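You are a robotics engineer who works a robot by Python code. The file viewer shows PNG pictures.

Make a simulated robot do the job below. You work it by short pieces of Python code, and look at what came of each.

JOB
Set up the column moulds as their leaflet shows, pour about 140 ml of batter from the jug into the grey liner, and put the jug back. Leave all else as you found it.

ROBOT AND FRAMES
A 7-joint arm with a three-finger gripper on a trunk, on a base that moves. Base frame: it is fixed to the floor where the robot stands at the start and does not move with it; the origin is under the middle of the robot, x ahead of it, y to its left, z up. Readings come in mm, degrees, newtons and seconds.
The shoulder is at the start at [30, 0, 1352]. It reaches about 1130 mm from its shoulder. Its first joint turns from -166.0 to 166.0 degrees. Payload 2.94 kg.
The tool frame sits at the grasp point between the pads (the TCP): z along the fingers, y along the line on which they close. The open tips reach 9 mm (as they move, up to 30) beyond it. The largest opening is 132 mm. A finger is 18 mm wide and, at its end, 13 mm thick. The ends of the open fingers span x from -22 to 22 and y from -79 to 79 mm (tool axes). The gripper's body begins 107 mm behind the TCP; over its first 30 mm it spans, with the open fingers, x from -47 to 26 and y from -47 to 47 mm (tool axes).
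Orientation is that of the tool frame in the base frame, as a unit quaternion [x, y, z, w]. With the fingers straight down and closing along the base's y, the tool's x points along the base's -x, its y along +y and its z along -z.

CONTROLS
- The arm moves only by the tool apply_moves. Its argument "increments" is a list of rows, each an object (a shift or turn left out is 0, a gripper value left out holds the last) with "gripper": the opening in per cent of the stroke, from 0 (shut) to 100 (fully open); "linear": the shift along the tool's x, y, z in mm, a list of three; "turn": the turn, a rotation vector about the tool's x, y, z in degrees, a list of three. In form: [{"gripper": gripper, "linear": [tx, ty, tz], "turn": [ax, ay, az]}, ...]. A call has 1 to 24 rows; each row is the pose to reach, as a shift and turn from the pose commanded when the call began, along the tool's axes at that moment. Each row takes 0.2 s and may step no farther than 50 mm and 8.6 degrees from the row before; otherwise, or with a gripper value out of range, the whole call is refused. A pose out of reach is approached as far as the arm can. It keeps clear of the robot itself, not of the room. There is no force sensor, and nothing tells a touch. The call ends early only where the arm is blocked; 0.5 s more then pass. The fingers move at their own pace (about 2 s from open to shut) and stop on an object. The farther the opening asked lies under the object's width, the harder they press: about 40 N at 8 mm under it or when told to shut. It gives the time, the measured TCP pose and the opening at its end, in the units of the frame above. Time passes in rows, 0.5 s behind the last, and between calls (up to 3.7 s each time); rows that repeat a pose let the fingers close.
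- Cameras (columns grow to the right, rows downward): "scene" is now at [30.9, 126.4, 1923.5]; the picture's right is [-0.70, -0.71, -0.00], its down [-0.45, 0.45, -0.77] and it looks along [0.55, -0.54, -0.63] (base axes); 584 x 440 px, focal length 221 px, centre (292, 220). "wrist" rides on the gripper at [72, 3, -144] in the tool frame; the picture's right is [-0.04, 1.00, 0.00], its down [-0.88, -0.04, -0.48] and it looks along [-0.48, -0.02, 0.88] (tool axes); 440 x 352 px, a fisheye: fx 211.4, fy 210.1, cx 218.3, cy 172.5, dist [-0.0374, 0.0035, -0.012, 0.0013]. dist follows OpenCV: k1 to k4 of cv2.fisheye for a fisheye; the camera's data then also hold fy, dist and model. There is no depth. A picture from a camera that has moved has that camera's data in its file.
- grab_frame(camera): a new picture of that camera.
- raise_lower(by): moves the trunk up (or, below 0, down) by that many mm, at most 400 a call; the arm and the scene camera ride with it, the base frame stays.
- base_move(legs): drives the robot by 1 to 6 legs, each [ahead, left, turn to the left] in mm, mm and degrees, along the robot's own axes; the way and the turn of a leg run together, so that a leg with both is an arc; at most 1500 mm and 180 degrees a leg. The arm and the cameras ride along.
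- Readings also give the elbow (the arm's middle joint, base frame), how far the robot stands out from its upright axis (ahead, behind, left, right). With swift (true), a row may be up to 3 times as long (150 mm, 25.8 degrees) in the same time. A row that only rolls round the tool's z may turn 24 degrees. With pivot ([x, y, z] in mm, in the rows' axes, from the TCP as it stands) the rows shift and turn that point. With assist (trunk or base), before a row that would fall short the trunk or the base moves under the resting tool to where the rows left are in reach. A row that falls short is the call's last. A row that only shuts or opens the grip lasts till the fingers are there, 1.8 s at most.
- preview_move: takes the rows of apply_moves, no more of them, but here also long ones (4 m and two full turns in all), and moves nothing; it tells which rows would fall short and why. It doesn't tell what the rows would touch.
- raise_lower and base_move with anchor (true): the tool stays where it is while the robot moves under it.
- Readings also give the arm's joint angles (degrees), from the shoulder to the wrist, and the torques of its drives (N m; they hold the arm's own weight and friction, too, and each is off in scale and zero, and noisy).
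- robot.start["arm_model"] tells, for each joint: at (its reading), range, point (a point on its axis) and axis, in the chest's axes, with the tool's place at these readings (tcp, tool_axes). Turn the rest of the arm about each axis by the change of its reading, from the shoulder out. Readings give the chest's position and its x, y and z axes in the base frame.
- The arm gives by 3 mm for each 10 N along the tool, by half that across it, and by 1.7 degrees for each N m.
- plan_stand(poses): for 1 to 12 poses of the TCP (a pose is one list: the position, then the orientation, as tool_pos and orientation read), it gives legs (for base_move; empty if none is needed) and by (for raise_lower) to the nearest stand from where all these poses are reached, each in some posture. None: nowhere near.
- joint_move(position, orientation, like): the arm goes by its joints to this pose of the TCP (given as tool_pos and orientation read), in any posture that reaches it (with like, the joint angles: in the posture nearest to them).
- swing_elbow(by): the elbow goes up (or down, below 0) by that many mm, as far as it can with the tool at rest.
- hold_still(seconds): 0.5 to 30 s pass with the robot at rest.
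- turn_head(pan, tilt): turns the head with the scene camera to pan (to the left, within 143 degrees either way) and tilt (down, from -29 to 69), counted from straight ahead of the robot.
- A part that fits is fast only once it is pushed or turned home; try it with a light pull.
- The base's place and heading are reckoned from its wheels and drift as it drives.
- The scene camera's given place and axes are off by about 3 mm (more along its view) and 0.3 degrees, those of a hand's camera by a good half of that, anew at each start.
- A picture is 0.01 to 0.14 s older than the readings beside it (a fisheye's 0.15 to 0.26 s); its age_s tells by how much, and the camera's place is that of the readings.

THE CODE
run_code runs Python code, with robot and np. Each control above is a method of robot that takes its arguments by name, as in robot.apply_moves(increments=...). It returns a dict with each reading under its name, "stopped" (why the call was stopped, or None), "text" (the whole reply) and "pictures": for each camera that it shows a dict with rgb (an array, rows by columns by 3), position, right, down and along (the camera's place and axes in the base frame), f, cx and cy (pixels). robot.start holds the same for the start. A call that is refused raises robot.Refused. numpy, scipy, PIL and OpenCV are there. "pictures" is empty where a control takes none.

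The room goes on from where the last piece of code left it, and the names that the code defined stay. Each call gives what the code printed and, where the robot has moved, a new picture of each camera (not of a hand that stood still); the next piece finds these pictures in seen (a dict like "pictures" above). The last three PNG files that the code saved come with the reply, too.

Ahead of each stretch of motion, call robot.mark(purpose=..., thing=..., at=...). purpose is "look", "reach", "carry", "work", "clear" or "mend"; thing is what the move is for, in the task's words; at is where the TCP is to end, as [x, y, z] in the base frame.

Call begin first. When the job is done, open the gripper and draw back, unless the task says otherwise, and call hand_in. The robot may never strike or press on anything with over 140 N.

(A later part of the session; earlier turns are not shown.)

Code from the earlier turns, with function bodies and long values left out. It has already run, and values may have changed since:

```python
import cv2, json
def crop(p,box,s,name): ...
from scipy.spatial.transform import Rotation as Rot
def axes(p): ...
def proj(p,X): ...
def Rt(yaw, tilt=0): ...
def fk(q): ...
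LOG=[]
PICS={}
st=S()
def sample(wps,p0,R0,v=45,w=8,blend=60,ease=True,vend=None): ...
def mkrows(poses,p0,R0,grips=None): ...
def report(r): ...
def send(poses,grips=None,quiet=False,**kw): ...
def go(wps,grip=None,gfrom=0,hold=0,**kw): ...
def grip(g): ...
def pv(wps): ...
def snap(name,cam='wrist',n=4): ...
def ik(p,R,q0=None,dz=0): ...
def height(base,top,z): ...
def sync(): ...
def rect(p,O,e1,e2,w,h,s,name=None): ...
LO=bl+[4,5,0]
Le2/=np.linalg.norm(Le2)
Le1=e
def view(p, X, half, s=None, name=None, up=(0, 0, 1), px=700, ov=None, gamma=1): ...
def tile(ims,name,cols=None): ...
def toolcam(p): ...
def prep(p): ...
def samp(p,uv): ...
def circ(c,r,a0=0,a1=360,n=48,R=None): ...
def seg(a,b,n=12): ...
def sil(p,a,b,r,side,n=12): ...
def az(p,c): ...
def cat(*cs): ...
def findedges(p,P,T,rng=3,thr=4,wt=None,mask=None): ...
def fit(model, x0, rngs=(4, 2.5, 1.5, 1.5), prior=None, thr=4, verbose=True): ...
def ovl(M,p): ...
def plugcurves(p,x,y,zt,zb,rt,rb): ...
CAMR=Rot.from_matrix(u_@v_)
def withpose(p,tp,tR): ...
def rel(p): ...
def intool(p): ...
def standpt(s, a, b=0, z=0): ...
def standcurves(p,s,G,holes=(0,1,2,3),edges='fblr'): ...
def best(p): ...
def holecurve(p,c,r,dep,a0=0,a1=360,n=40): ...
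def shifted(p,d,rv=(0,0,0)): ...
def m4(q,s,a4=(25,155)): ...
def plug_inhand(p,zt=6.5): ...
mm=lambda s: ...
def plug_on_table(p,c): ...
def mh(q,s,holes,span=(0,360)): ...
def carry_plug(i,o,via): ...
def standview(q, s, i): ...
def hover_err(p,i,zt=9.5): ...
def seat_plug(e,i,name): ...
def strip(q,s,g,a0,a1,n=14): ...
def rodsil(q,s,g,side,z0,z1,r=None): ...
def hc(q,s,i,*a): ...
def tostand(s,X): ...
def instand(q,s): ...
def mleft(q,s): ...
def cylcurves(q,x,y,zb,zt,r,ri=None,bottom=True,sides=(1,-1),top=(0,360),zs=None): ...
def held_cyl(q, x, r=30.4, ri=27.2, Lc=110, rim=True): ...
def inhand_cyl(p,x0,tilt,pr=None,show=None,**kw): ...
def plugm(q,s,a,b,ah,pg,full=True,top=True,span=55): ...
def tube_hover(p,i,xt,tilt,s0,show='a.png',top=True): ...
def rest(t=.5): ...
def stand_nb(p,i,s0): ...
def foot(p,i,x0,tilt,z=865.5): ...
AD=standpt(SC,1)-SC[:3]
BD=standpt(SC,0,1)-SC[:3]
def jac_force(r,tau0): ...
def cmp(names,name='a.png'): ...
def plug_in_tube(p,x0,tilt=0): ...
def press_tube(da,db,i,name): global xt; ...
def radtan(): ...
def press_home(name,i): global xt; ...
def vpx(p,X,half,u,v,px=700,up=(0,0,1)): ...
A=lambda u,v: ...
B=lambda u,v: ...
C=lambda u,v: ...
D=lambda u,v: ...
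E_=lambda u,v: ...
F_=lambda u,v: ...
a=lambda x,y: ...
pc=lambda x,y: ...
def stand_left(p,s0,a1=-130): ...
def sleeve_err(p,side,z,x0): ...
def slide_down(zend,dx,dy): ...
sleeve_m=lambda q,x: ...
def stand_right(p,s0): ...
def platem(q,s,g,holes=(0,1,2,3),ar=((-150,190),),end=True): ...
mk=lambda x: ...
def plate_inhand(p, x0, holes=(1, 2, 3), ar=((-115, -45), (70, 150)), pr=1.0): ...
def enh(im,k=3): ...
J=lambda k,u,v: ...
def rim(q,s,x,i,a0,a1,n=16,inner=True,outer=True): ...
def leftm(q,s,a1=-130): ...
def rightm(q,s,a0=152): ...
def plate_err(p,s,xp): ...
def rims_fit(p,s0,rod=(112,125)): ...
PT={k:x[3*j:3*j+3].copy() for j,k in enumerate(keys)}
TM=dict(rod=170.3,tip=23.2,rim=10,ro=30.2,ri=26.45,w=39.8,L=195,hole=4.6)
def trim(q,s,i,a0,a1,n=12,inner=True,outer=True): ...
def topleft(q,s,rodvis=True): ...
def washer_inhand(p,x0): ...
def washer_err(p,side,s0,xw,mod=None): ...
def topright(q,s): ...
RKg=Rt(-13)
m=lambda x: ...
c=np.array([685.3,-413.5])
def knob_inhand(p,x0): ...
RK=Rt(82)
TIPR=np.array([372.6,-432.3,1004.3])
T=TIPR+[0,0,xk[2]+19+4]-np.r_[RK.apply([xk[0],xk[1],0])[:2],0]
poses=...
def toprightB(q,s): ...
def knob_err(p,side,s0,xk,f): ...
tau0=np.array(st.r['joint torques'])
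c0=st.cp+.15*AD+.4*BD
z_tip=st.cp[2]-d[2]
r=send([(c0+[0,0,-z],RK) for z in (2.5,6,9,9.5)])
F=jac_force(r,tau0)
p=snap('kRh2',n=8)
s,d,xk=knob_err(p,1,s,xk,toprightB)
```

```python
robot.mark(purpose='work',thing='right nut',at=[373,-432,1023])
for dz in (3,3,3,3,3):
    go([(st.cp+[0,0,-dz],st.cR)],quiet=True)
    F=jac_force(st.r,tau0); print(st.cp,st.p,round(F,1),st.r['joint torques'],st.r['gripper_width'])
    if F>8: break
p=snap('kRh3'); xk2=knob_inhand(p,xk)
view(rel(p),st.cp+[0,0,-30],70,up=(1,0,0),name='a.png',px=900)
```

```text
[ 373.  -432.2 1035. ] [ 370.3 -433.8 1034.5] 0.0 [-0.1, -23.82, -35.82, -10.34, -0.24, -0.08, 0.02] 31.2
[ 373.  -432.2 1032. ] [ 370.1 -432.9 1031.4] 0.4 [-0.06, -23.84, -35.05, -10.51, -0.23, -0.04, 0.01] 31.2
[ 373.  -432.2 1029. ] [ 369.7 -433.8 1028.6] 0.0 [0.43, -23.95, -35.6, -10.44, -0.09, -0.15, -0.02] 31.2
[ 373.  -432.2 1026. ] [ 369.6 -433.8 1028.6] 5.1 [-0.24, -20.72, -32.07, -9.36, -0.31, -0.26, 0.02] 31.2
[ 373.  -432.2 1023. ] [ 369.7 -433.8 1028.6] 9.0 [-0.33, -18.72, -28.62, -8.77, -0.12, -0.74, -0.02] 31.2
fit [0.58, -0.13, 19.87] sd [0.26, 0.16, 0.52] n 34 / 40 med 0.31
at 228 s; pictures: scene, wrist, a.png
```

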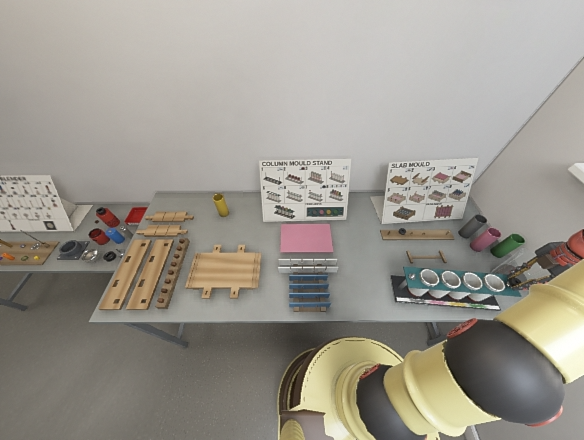

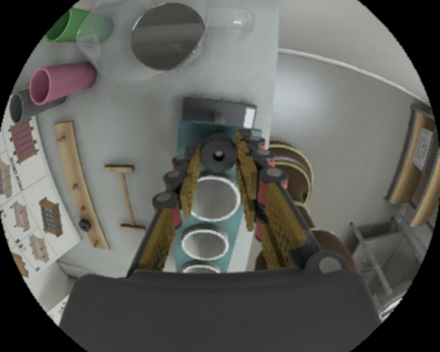

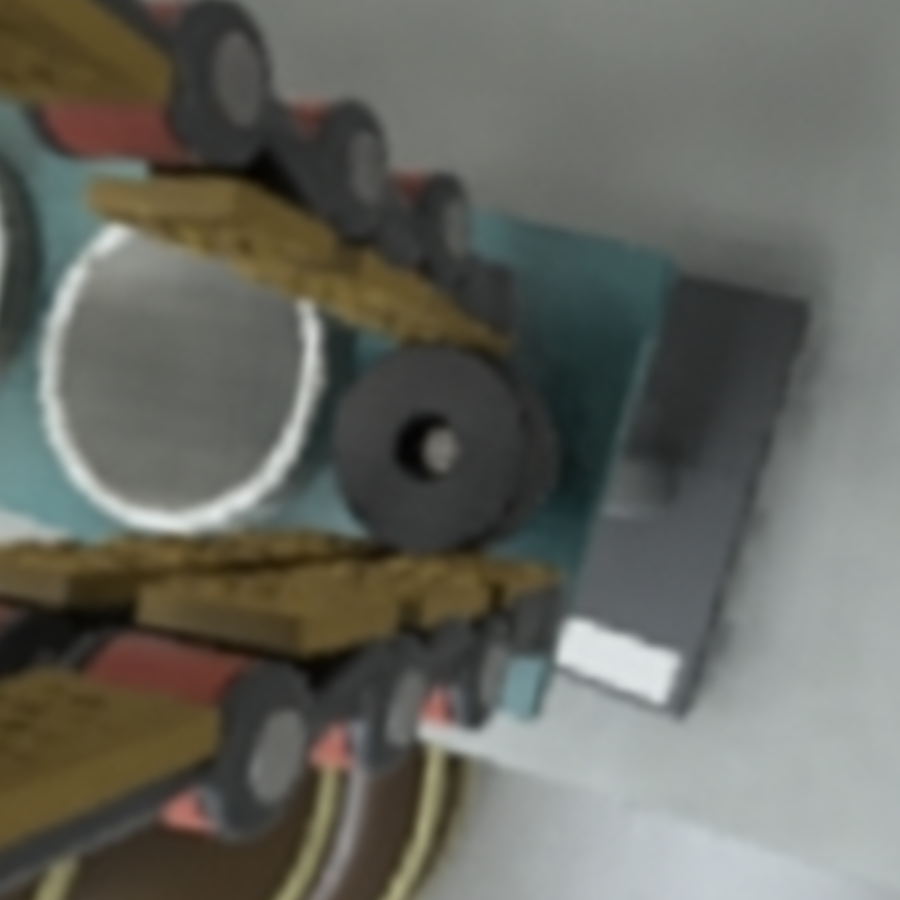

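```python
def roll(deg,dz=0,step=22,grip_=None):
    n=max(1,int(np.ceil(abs(deg)/step))); p0=st.cp.copy(); R0=st.cR
    poses=[(p0+[0,0,dz*(i+1)/n],R0*Rot.from_rotvec([0,0,np.radians(deg*(i+1)/n)])) for i in range(n)]
    r=send(poses,None if grip_ is None else [grip_]*n,quiet=True)
    e=np.degrees((st.cR.inv()*st.R).as_rotvec())
    print('cmd',st.cp,'meas',st.p,'F',round(jac_force(r,tau0),1),'J7',r['joint angles'][6],'tau',r['joint torques'][4:],'w',r['gripper_width'],'rot err',np.round(e,1),r['stopped'])
    return r
robot.mark(purpose='work',thing='right nut',at=[373,-432,1023])
roll(88,dz=0)
```

```text
cmd [ 373.  -432.2 1023. ] meas [ 371.5 -436.3 1029.2] F 8.6 J7 -68.1 tau [-0.23, 0.05, 0.03] w 31.2 rot err [0.  0.1 0.2] None
at 229 s; pictures: scene, wrist
```

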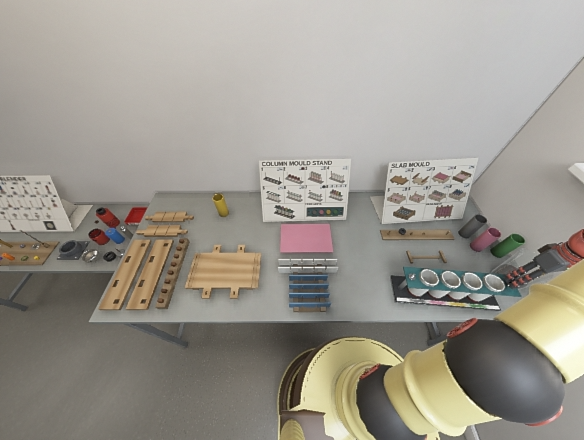

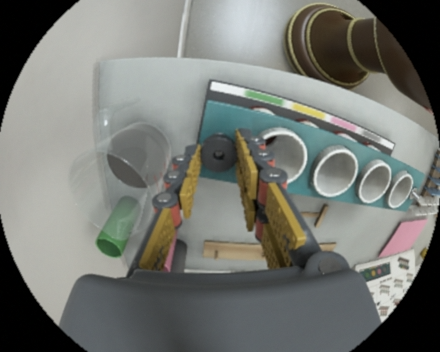

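```python
p=snap('kRt1'); xk2=knob_inhand(p,xk)
r=roll(110,dz=0)
if abs(r['joint torques'][6])<.15:
    r=roll(110,dz=0)
p2=snap('kRt2'); xk2=knob_inhand(p2,xk)
tile([view(intool(PICS[n]),[0,0,30],40,up=(0,0,-1),px=500) for n in ('kRh3','kRt1','kRt2')],'a.png')
```

```text
fit [0.52, 0.16, 19.93] sd [0.26, 0.15, 0.51] n 38 / 40 med 0.31
cmd [ 373.  -432.2 1023. ] meas [ 368.6 -435.7 1027.8] F 10.2 J7 42.1 tau [0.64, 0.35, -0.02] w 31.2 rot err [ 0.  -0.5  0.1] None
cmd [ 373.  -432.2 1023. ] meas [ 369.  -434.1 1026.7] F 6.6 J7 151.8 tau [0.22, -0.99, 0.0] w 31.2 rot err [-0.2  0.1  0.2] None
fit [0.55, 0.08, 19.73] sd [0.27, 0.17, 0.52] n 32 / 40 med 0.28
at 232 s; pictures: scene, wrist, a.png
```

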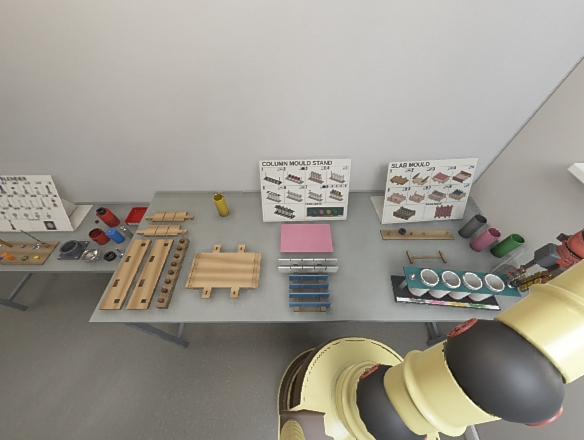

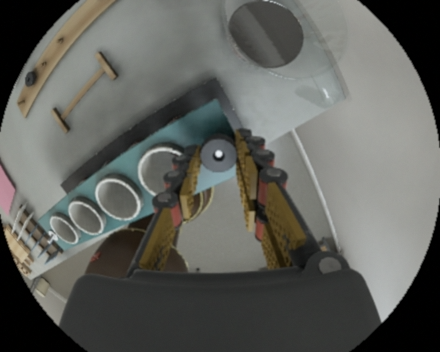

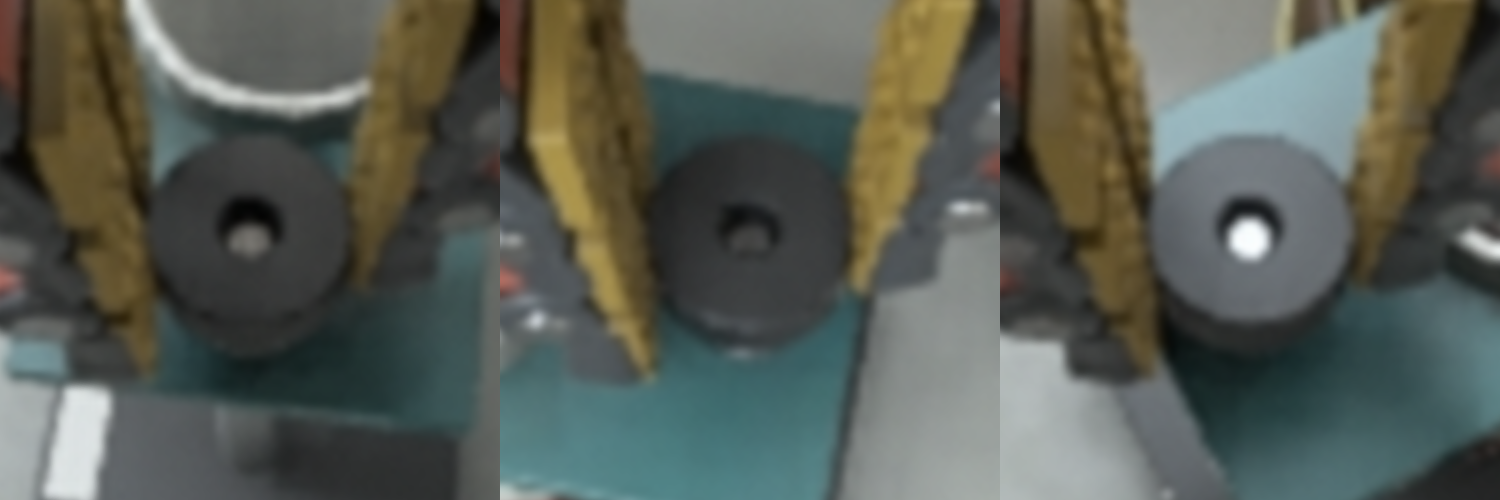

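```python
def fingermask(pts):
    # True where a point of the wrist picture is free of the fingers at ~31 mm opening
    polys=[np.array([(203,138),(180,150),(168,165),(150,195),(128,275),(180,275),(203,185),(240,185),(262,240),(270,275),(350,275),(340,250),(290,190),(288,165),(262,132),(236,125),(236,136)]),np.array([(40,352),(75,268),(375,268),(390,352)])]
    return np.array([all(cv2.pointPolygonTest(pl.astype('f4'),(float(u),float(v)),True)<-2 for pl in polys) and np.hypot(u-218,v-172)<200 and 3<v<348 for u,v in pts])
def masked(M,q0,mk=fingermask):
    return [mk(proj(q0,m[1][0])) for m in M]
def topall(q,s):
    M=[(q,seg(standpt(s,-150,sg*TM['w']),standpt(s,187,sg*TM['w']),40)) for sg in (-1,1)]
    M+=[(q,seg(standpt(s,sg*TM['L'],-36,0),standpt(s,sg*TM['L'],36,0),10)) for sg in (1,)]
    for i in (1,2,3): M+=trim(q,s,i,0,360,40)
    return M
def fit_top(q,s0,f=topall,mk=fingermask,**kw):
    ms=masked(f(q,s0),q,mk)
    def g(s): return [(m[0],(m[1][0][k],m[1][1][k]))+tuple(m[2:]) for m,k in zip(f(q,s),ms) if k.sum()>1]
    s=fit(g,s0,rngs=(3,2,1.5,1.2),**kw); return s,g
ims=[]
for n in ('kRh2','kRh3','kRt1','kRt2'):
    q=rel(PICS[n]); s,g=fit_top(q,[425.5,-270.5,981,-18]); print(n,PICS[n]['cp'],'tcp above plate',round(PICS[n]['cp'][2]-s[2],2))
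    ims.append(view(q,standpt(s,120),110,ov=ovl(g(s),q),up=(1,0,0),px=700))
tile(ims,'a.png',2)
for l in LOG[-10:]:
    r=l[2]; C=Rot.from_matrix(np.array(r['chest axes']).T); t,_,_=fk(np.array(r['joint angles'])); print(np.round(l[0],1),r['tool_pos'],np.round(C.apply(t)+r['chest position'],1),r['joint angles'],r['chest position'])
```

```text
fit [425.87, -272.4, 982.49, -18.3] sd [0.16, 0.28, 0.31, 0.11] n 141 / 144 med 0.31
kRh2 [ 373.  -432.2 1038. ] tcp above plate 55.52
fit [425.32, -270.78, 976.24, -18.16] sd [0.2, 0.33, 0.37, 0.14] n 119 / 121 med 0.25
kRh3 [ 373.  -432.2 1023. ] tcp above plate 46.78
fit [431.62, -271.86, 976.5, -20.62] sd [0.12, 0.11, 0.18, 0.05] n 263 / 268 med 0.19
kRt1 [ 373.  -432.2 1023. ] tcp above plate 46.52
fit [428.8, -271.89, 977.54, -18.13] sd [0.13, 0.24, 0.31, 0.07] n 123 / 257 med 0.33
kRt2 [ 373.  -432.2 1023. ] tcp above plate 45.48
[ 372.6 -431.9 1047.5] [370.3, -434.2, 1047.4] [ 372.  -431.6 1049.3] [61.2, 24.2, 25.4, 72.7, -0.2, 57.5, -156.1] [164.0, 208.7, 1186.6]
[ 373.  -432.2 1038. ] [370.1, -434.5, 1038.1] [ 371.3 -432.3 1040.7] [61.3, 24.7, 25.7, 72.7, -0.1, 56.7, -156.2] [163.7, 208.9, 1186.6]
[ 373.  -432.2 1035. ] [370.3, -433.8, 1034.5] [ 372.1 -431.7 1037.4] [61.2, 24.7, 25.9, 72.9, -0.1, 56.2, -156.1] [163.6, 208.7, 1186.6]
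[ 373.  -432.2 1032. ] [370.1, -432.9, 1031.4] [ 370.9 -431.1 1033.5] [61.3, 24.8, 26.1, 73.0, -0.1, 55.9, -156.2] [163.7, 208.7, 1186.6]
[ 373.  -432.2 1029. ] [369.7, -433.8, 1028.6] [ 371.2 -431.6 1030.9] [61.3, 25.0, 26.2, 72.9, -0.1, 55.7, -156.2] [163.9, 208.8, 1186.6]
[ 373.  -432.2 1026. ] [369.6, -433.8, 1028.6] [ 370.  -430.6 1031.4] [61.3, 25.1, 26.2, 72.8, -0.1, 55.7, -156.2] [162.5, 210.4, 1187.1]
[ 373.  -432.2 1023. ] [369.7, -433.8, 1028.6] [ 370.5 -431.6 1029.8] [61.2, 25.4, 26.1, 72.6, -0.1, 55.8, -156.2] [161.6, 210.2, 1185.9]
[ 373.  -432.2 1023. ] [371.5, -436.3, 1029.2] [ 371.  -433.7 1030.6] [61.3, 25.5, 26.0, 72.4, 0.0, 55.9, -68.1] [162.4, 209.6, 1186.2]
[ 373.  -432.2 1023. ] [368.6, -435.7, 1027.8] [ 371.3 -434.8 1030. ] [61.2, 25.2, 26.1, 72.8, -0.4, 55.3, 42.1] [163.0, 208.4, 1185.9]
[ 373.  -432.2 1023. ] [369.0, -434.1, 1026.7] [ 369.9 -431.4 1029.7] [61.3, 25.4, 26.0, 72.8, -0.1, 55.5, 151.8] [161.8, 211.1, 1186.0]
at 232 s; pictures: a.png
```

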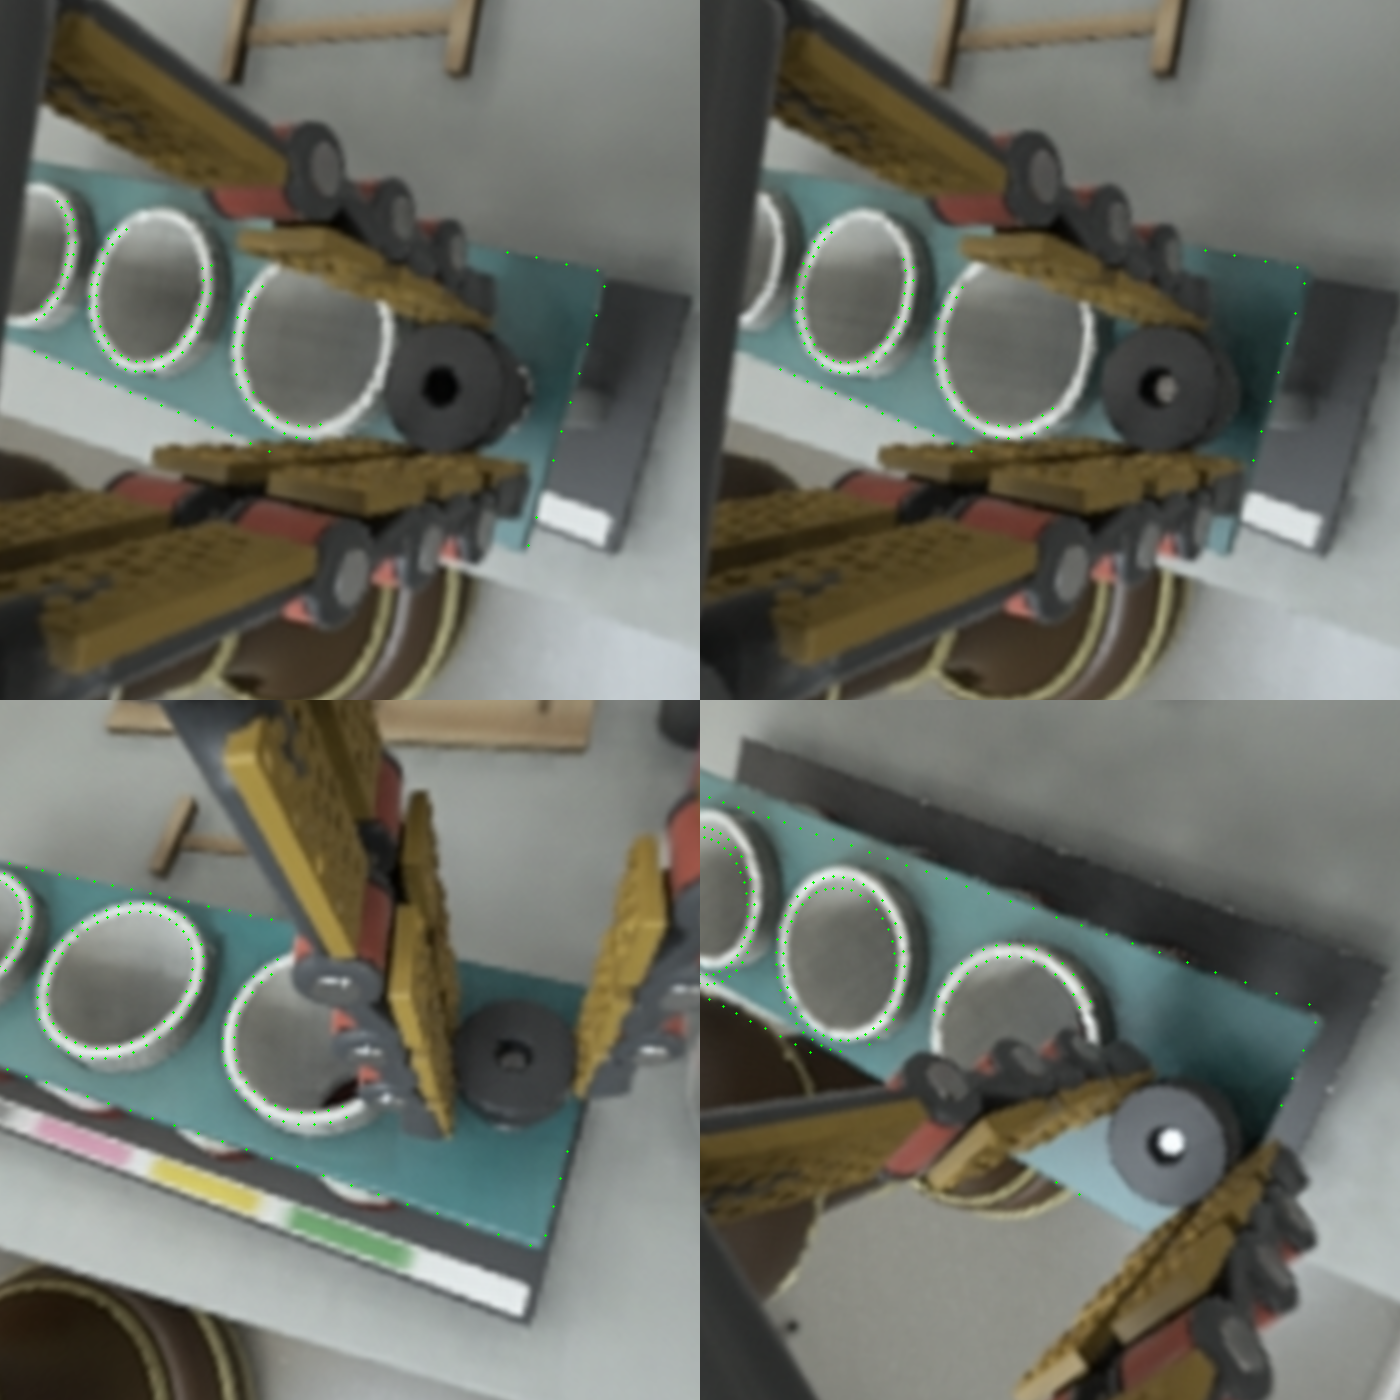

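```python
q=rel(PICS['kRt2'])
best_=None
s0=[431.6,-271.9,977,-20.6]
ms=masked(topall(q,s0),q)
s,g=fit_top(q,s0); s,g=fit_top(q,s); print('tcp above plate',1023-s[2])
ims=[view(q,standpt(s,120),110,ov=ovl(g(s),q),up=(1,0,0),px=700)]
ims.append(view(best(PICS['kR']),PT['kL'],30,px=700))
ims.append(view(best(PICS['wR']),PT['kL'],30,px=700))
ims.append(view(best(PICS['sR']),PT['kR'],30,px=700))
tile(ims,'a.png',2)
print(z_tip,TIPR)
for l in LOG[-22:-8]:
    r=l[2]; print(np.round(l[0],1),r['tool_pos'],r['joint torques'],r['gripper_width'])
```

```text
fit [434.05, -272.76, 976.07, -21.03] sd [0.08, 0.19, 0.22, 0.06] n 251 / 263 med 0.29
fit [434.06, -272.79, 976.1, -21.04] sd [0.07, 0.18, 0.21, 0.06] n 252 / 264 med 0.3
tcp above plate 46.90147284978377
1043.0638007279426 [ 372.6 -432.3 1004.3]
[ 475.5 -109.7 1010. ] [473.8, -109.7, 1011.0] [0.59, -12.66, -28.24, -8.42, -0.13, -0.07, -0.03] 39.6
[ 693.1 -361.8  918. ] [690.9, -366.0, 917.9] [0.06, -28.77, -37.02, -10.46, -0.08, 0.01, 0.0] 39.6
[ 694.2 -358.8  888.5] [692.1, -362.1, 888.0] [0.03, -28.87, -36.91, -10.23, -0.04, -0.21, -0.02] 39.6
[ 694.2 -358.8  888.5] [691.9, -362.4, 888.0] [-1.32, -27.86, -35.83, -9.47, 0.13, 0.38, 0.03] 22.2
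[ 371.8 -434.  1032. ] [369.2, -435.5, 1032.3] [-0.54, -23.42, -35.88, -10.86, -0.11, 0.01, 0.09] 22.2
[ 371.7 -431.9 1030.5] [369.6, -433.6, 1031.1] [-0.11, -22.71, -35.63, -10.77, -0.01, 0.06, -0.05] 22.2
[ 372.  -431.5 1022. ] [370.0, -434.0, 1022.5] [0.49, -23.23, -33.08, -8.88, -0.31, 0.34, 0.0] 22.2
[ 372.  -431.5 1009.5] [370.6, -434.0, 1011.4] [-1.12, -22.27, -33.67, -8.58, 0.01, 0.38, 0.16] 22.2
[ 372.  -431.5 1010.5] [371.6, -432.4, 1010.8] [-0.24, -23.26, -34.74, -10.38, -0.13, -0.09, -0.01] 44.9
[ 683.3 -412.8  930. ] [680.6, -414.8, 930.8] [-0.55, -29.26, -38.5, -11.4, -0.09, 0.04, 0.02] 46.0
[ 685.3 -413.5  896.8] [683.5, -415.3, 896.9] [-0.48, -30.23, -37.46, -10.79, 0.05, 0.05, -0.03] 46.0
[ 685.3 -413.5  896.8] [683.7, -415.5, 896.7] [-0.8, -29.93, -37.82, -11.15, -0.15, 0.02, 0.0] 31.2
[ 372.6 -431.9 1047.5] [370.3, -434.2, 1047.4] [0.01, -24.26, -35.22, -10.56, -0.14, -0.1, 0.02] 31.2
[ 373.  -432.2 1038. ] [370.1, -434.5, 1038.1] [-0.4, -23.5, -35.63, -10.94, -0.27, -0.06, 0.04] 31.2
at 232 s; pictures: a.png
```

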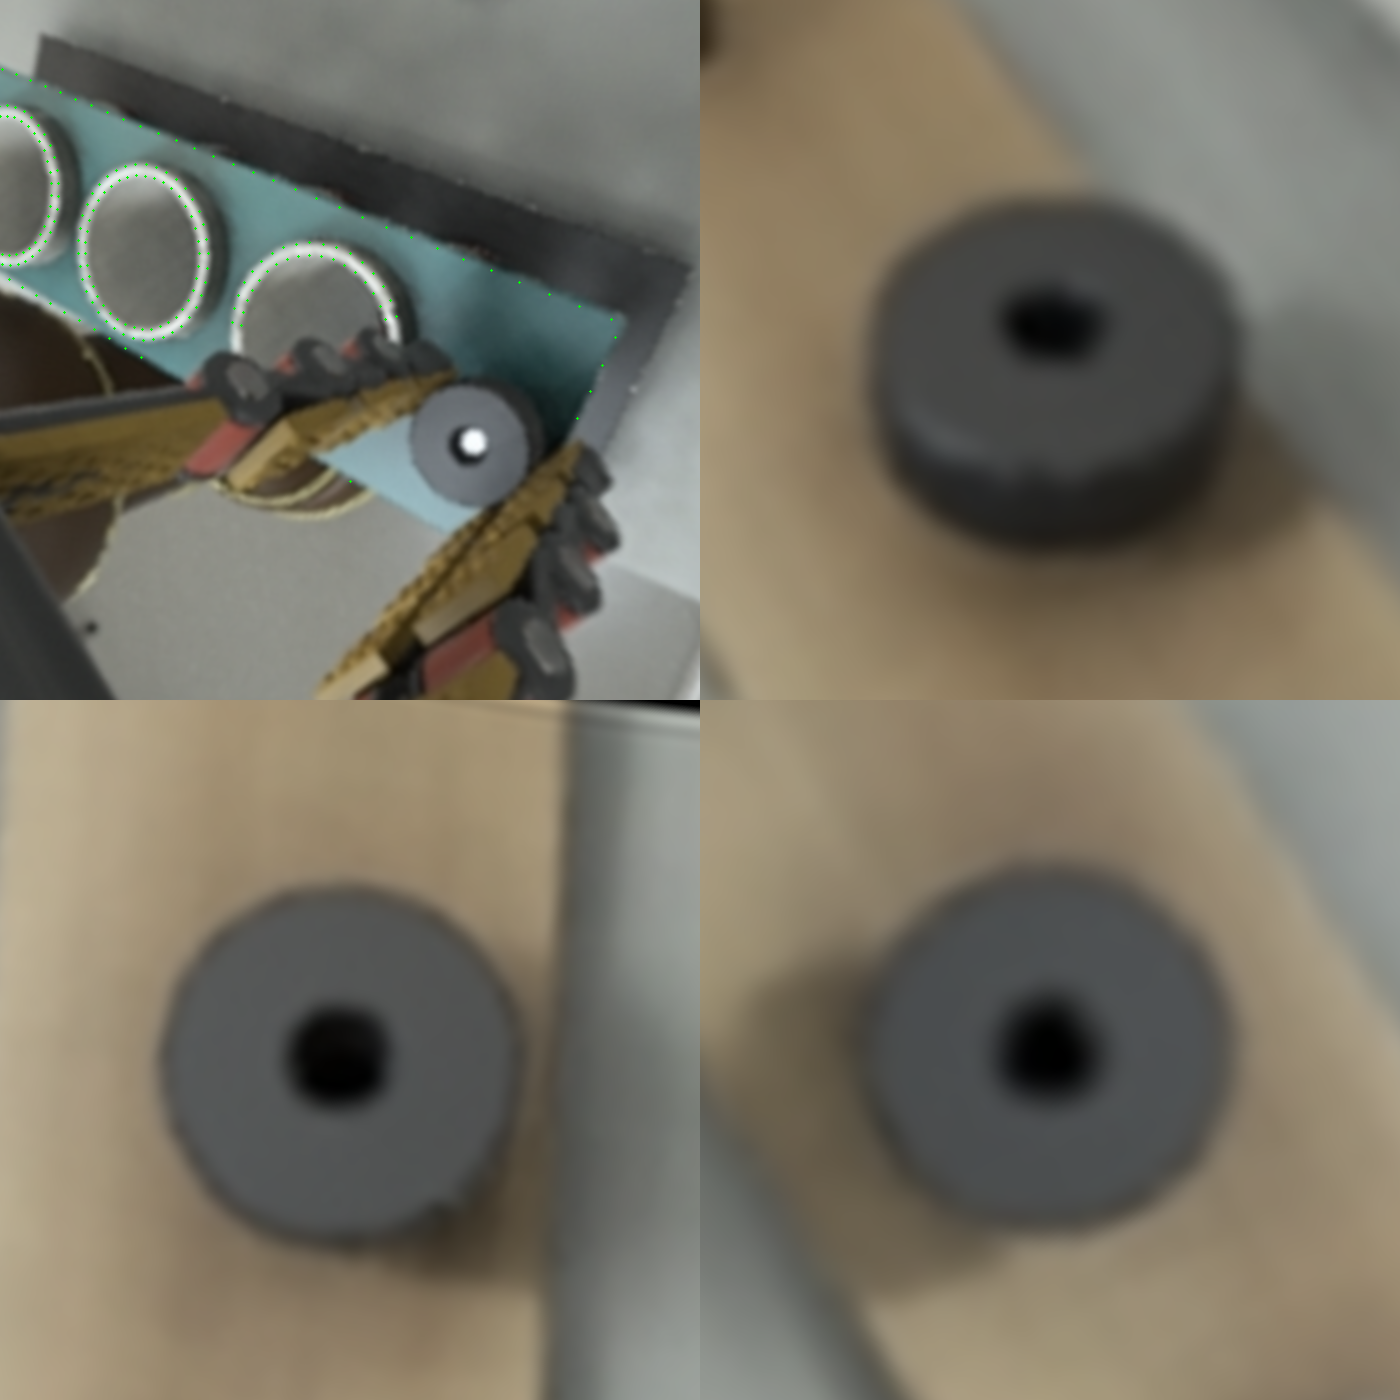

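```python
ims=[]
for n in ('l1','l2','pa','t1','t2'):
    p=PICS[n]; ims.append(rect(p,LO,Le1,Le2,(-10,430),(-10,290),2.0))
tile(ims,'a.png',2)
```

```text
at 232 s; pictures: a.png
```

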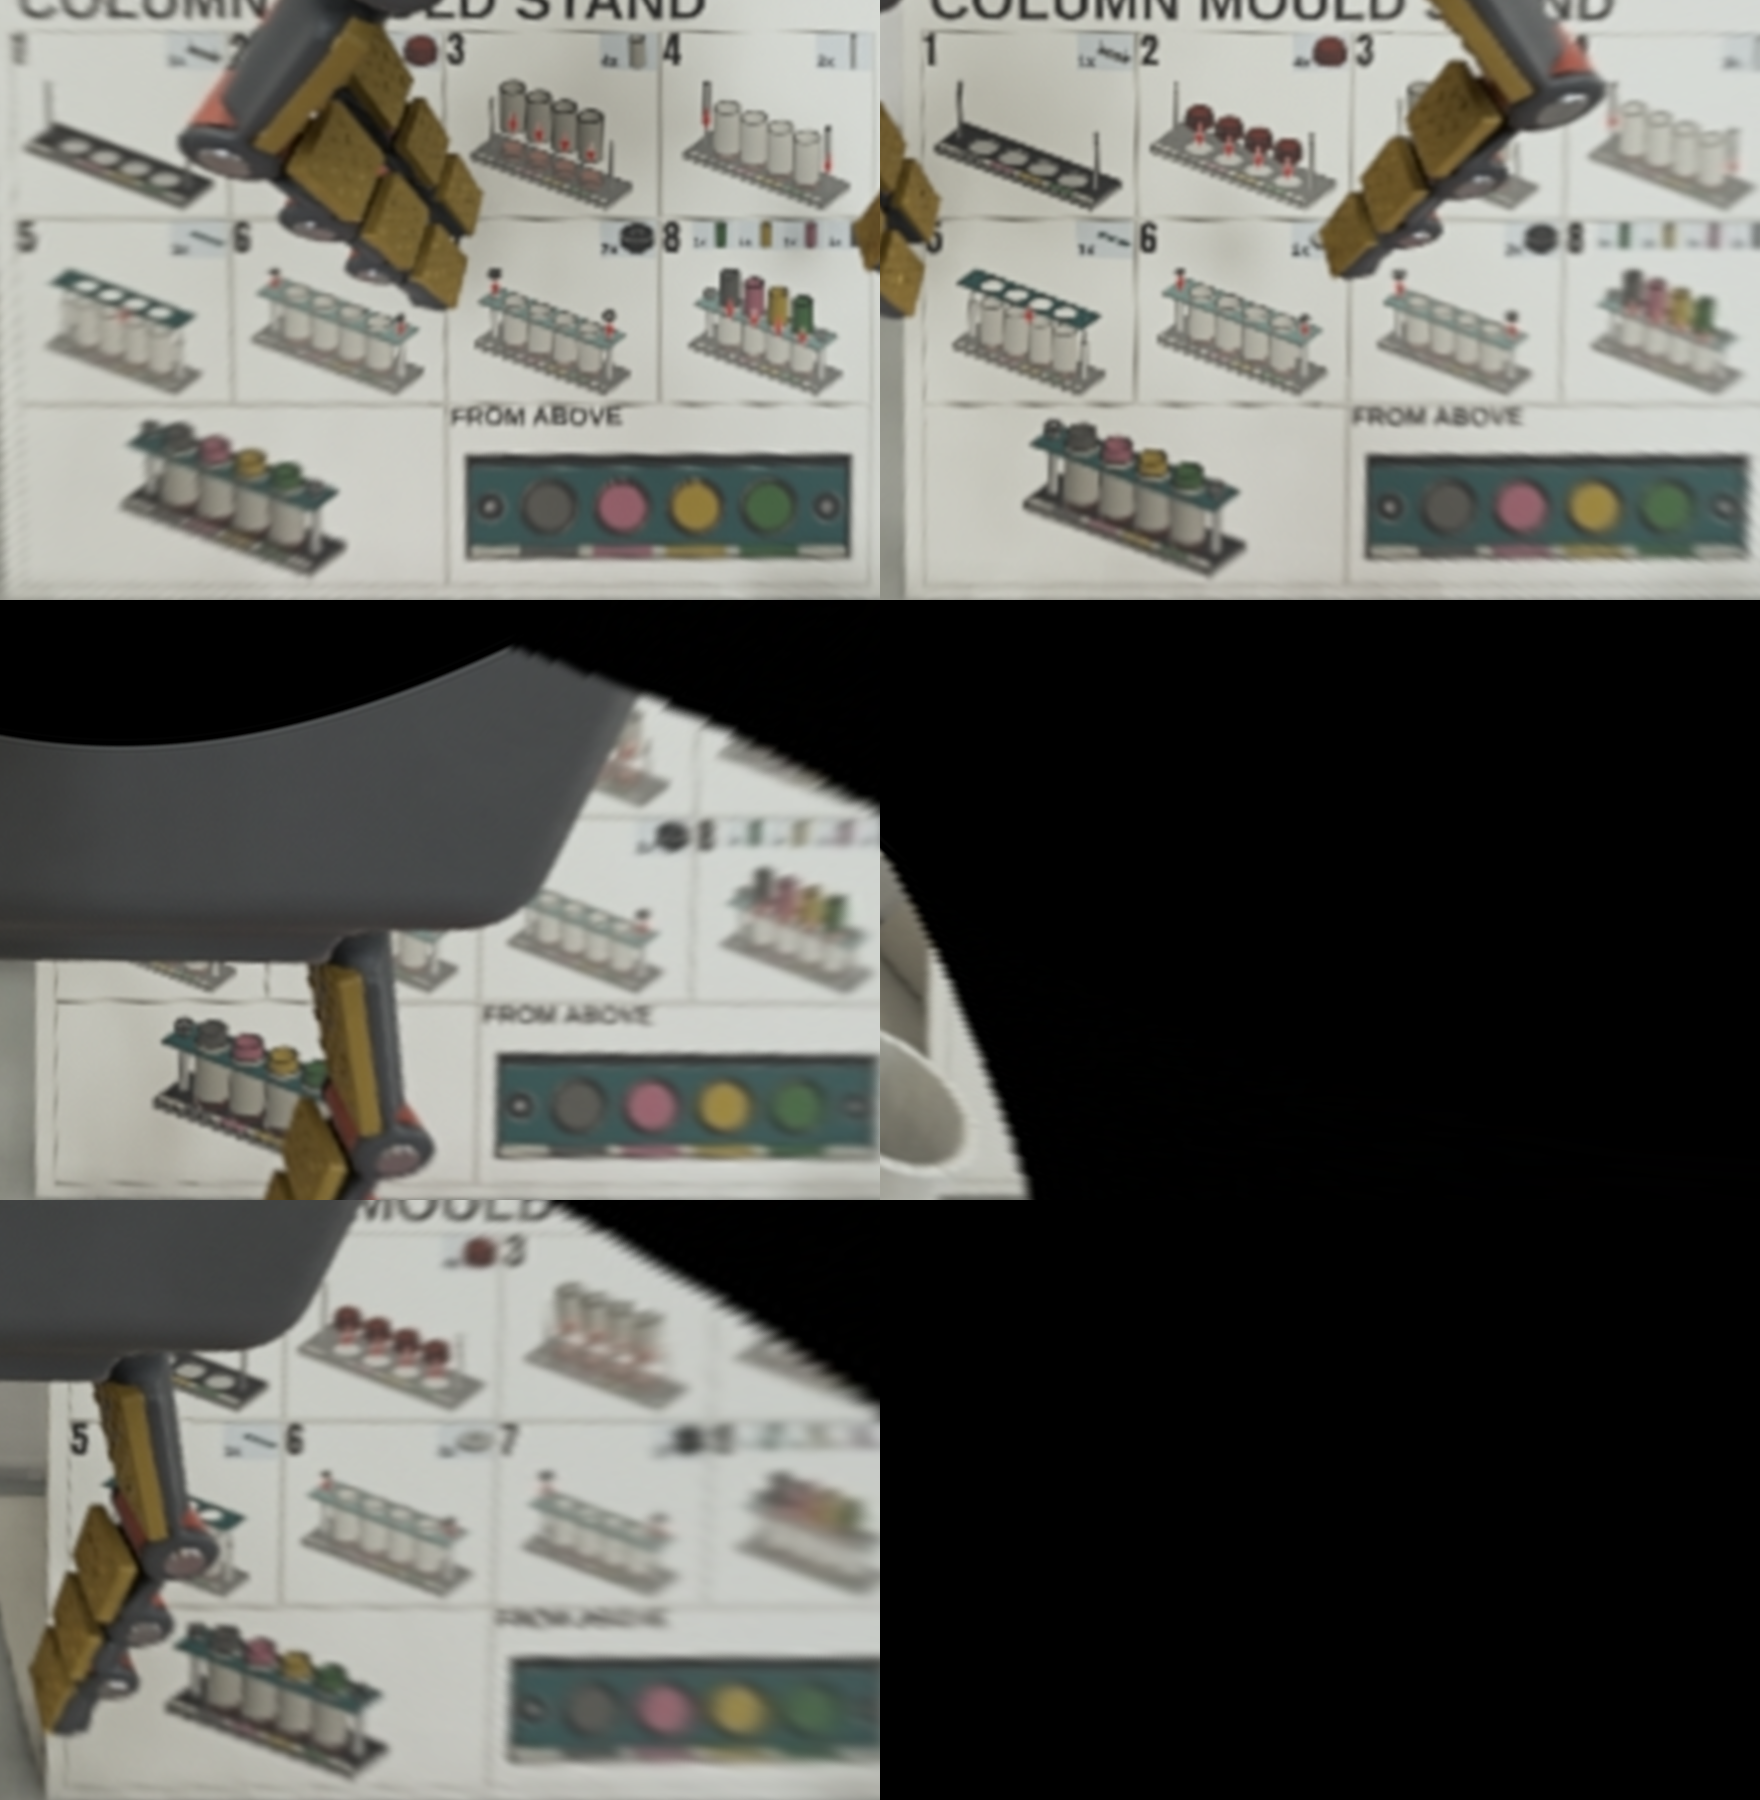

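```python
robot.mark(purpose='work',thing='right nut',at=[373,-432,1023])
for z in (1017,1012):
    go([(np.r_[st.cp[:2],z],st.cR)],quiet=True)
    F=jac_force(st.r,tau0); print(st.cp,st.p,round(F,1),st.r['joint torques'],st.r['gripper_width'])
    if st.p[2]<1024.5: break
p=snap('kRp'); xk2=knob_inhand(p,xk)
q=rel(p); s,g=fit_top(q,[429,-272,st.cp[2]-45,-18.2]); s,g=fit_top(q,s); print('tcp above plate',st.cp[2]-s[2])
tile([view(intool(PICS[n]),[0,0,30],40,up=(0,0,-1),px=600) for n in ('kRt2','kRp')]+[view(q,standpt(s,120),110,ov=ovl(g(s),q),up=(1,0,0),px=600)],'a.png')
```

```text
[ 373.  -432.2 1017. ] [ 369.  -434.1 1026.7] 15.2 [-1.15, -15.07, -24.08, -7.31, 0.18, -1.6, 0.04] 31.2
[ 373.  -432.2 1012. ] [ 369.  -434.1 1026.6] 21.1 [-1.0, -12.41, -18.65, -5.86, -0.14, -1.93, 0.06] 31.2
fit [0.53, -0.15, 19.73] sd [0.29, 0.17, 0.53] n 31 / 40 med 0.27
fit [426.48, -270.05, 965.32, -18.35] sd [0.08, 0.2, 0.23, 0.06] n 250 / 264 med 0.27
fit [426.49, -270.11, 965.38, -18.35] sd [0.08, 0.2, 0.23, 0.06] n 248 / 261 med 0.29
tcp above plate 46.61715389954111
at 233 s; pictures: scene, wrist, a.png
```

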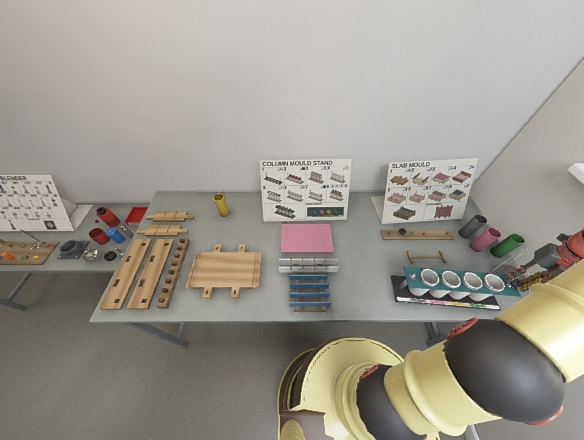

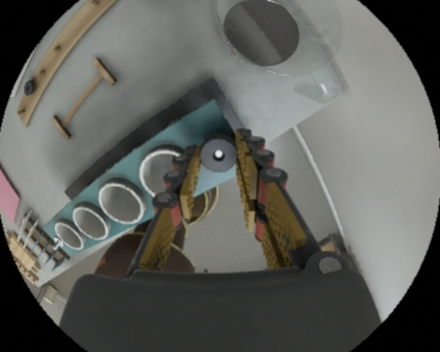

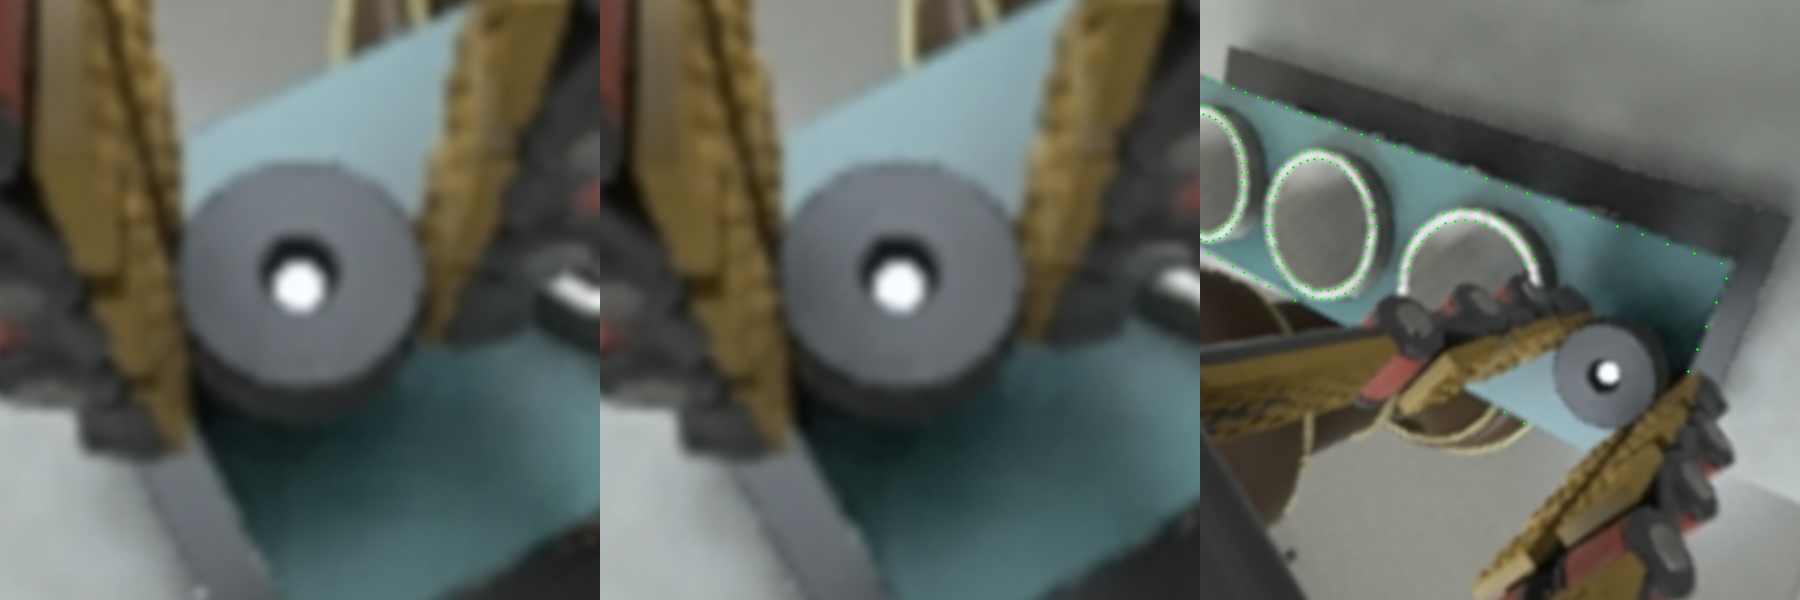

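```python
X=np.array(PT['kL'])
c=[]
for n,p in PICS.items():
    if 'dist' not in p: continue
    d=np.array(p['position'])-X; L=np.linalg.norm(d); el=np.degrees(np.arcsin(d[2]/L)); uv=proj(p,X[None])[0]
    if np.hypot(uv[0]-218,uv[1]-172)<215 and 0<uv[1]<352 and (uv[1]<262 or uv[0]<55 or uv[0]>392): c.append((round(el),round(L),n,np.round(uv).tolist()))
c.sort(); print(c[:40])
ims=[]
for el,L,n,uv in c[:20]:
    im=view(best(PICS[n]),X-[0,0,12],45,px=360,gamma=.7); cv2.putText(im,f'{n} {el} {L}',(3,15),0,.5,(0,255,0),1); ims.append(im)
tile(ims,'a.png',5)
```

```text
[(19, 469, 'pd', [404.0, 251.0]), (19, 469, 'pd_g', [404.0, 251.0]), (24, 373, 'pc_g', [386.0, 244.0]), (29, 335, 'h1d', [422.0, 160.0]), (31, 342, 'h1', [417.0, 156.0]), (32, 407, 'pc', [369.0, 220.0]), (33, 540, 'kRt1', [310.0, 256.0]), (34, 527, 'kRh3', [83.0, 226.0]), (35, 535, 'kRh2', [86.0, 224.0]), (36, 352, 't4g', [311.0, 243.0]), (36, 391, 'sLrel', [388.0, 174.0]), (36, 540, 'kRh', [87.0, 222.0]), (37, 394, 'sLd', [386.0, 171.0]), (38, 437, 't3', [252.0, 254.0]), (38, 480, 'kRp', [27.0, 88.0]), (38, 480, 'kRt2', [27.0, 88.0]), (39, 371, 't4rel', [396.0, 139.0]), (39, 373, 't4p', [396.0, 140.0]), (39, 374, 't4l', [395.0, 139.0]), (40, 369, 't3p', [400.0, 95.0]), (40, 369, 't3rel', [400.0, 95.0]), (40, 382, 't4h2', [392.0, 138.0]), (41, 371, 't3l', [399.0, 93.0]), (41, 372, 't3h6', [398.0, 93.0]), (41, 385, 't4h', [389.0, 135.0]), (41, 419, 'wLrel', [374.0, 162.0]), (41, 420, 'wLh4', [374.0, 162.0]), (42, 373, 't3h3', [395.0, 93.0]), (42, 374, 't3h2', [395.0, 93.0]), (42, 374, 't3h5', [397.0, 92.0]), (42, 379, 't3h4', [395.0, 93.0]), (42, 380, 't3h', [395.0, 93.0]), (42, 382, 'plrel', [393.0, 73.0]), (42, 383, 'plh3', [393.0, 73.0]), (42, 386, 't2h', [393.0, 52.0]), (43, 395, 't4', [298.0, 220.0]),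 (43, 426, 'wLh3', [371.0, 159.0]), (43, 434, 'wLh2', [369.0, 158.0]), (44, 238, 'kRg', [368.0, 157.0]), (44, 434, 'wLh', [367.0, 155.0])]
at 233 s; pictures: a.png
```

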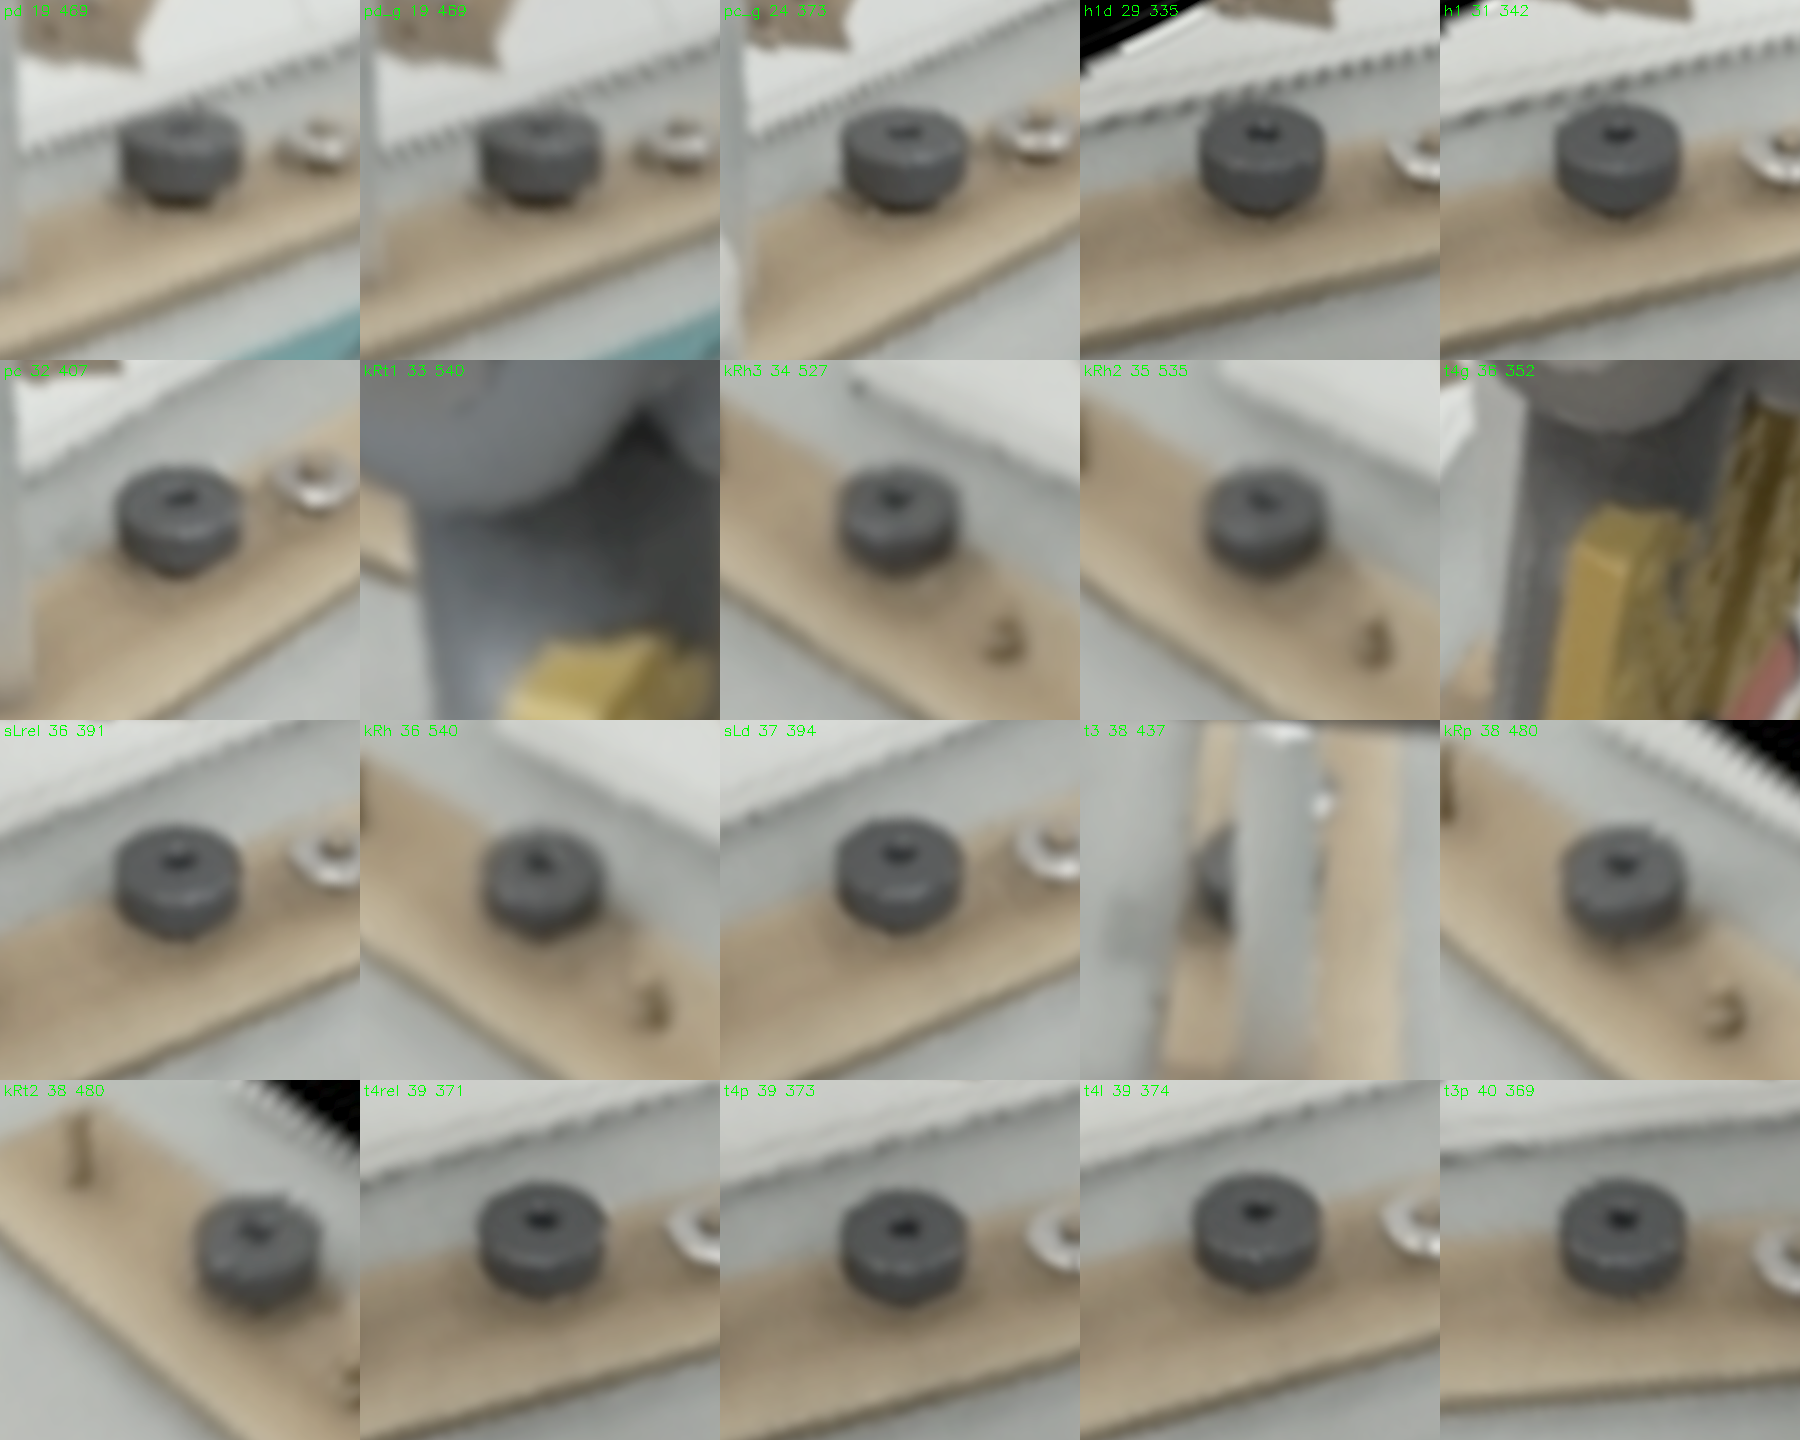

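```python
robot.mark(purpose='work',thing='right nut',at=[373,-432,1028])
r=send([(np.r_[st.cp[:2],z],st.cR) for z in (1022,1029,1033,1033)],quiet=True)
F=jac_force(st.r,tau0); print(st.cp,st.p,round(F,1),st.r['joint torques'],st.r['gripper_width'])
p=snap('kRl'); xk2=knob_inhand(p,xk)
q=rel(p); s,g=fit_top(q,[426,-270.5,st.cp[2]-48,-18.2]); s,g=fit_top(q,s); print('tcp above plate',st.cp[2]-s[2])
tile([view(intool(PICS[n]),[0,0,30],40,up=(0,0,-1),px=600) for n in ('kRp','kRl')]+[view(q,standpt(s,120),110,ov=ovl(g(s),q),up=(1,0,0),px=600)],'a.png')
```

```text
[ 373.  -432.2 1033. ] [ 369.1 -434.3 1026.6] -11.1 [-0.48, -29.16, -44.32, -14.69, -0.19, -0.15, 0.02] 31.2
fit [0.21, 0.05, 19.88] sd [0.3, 0.17, 0.54] n 30 / 40 med 0.27
fit [426.12, -269.89, 986.73, -18.26] sd [0.08, 0.18, 0.21, 0.06] n 248 / 258 med 0.28
fit [426.12, -269.91, 986.75, -18.26] sd [0.08, 0.18, 0.21, 0.06] n 249 / 259 med 0.29
tcp above plate 46.24830226052745
at 234 s; pictures: scene, wrist, a.png
```

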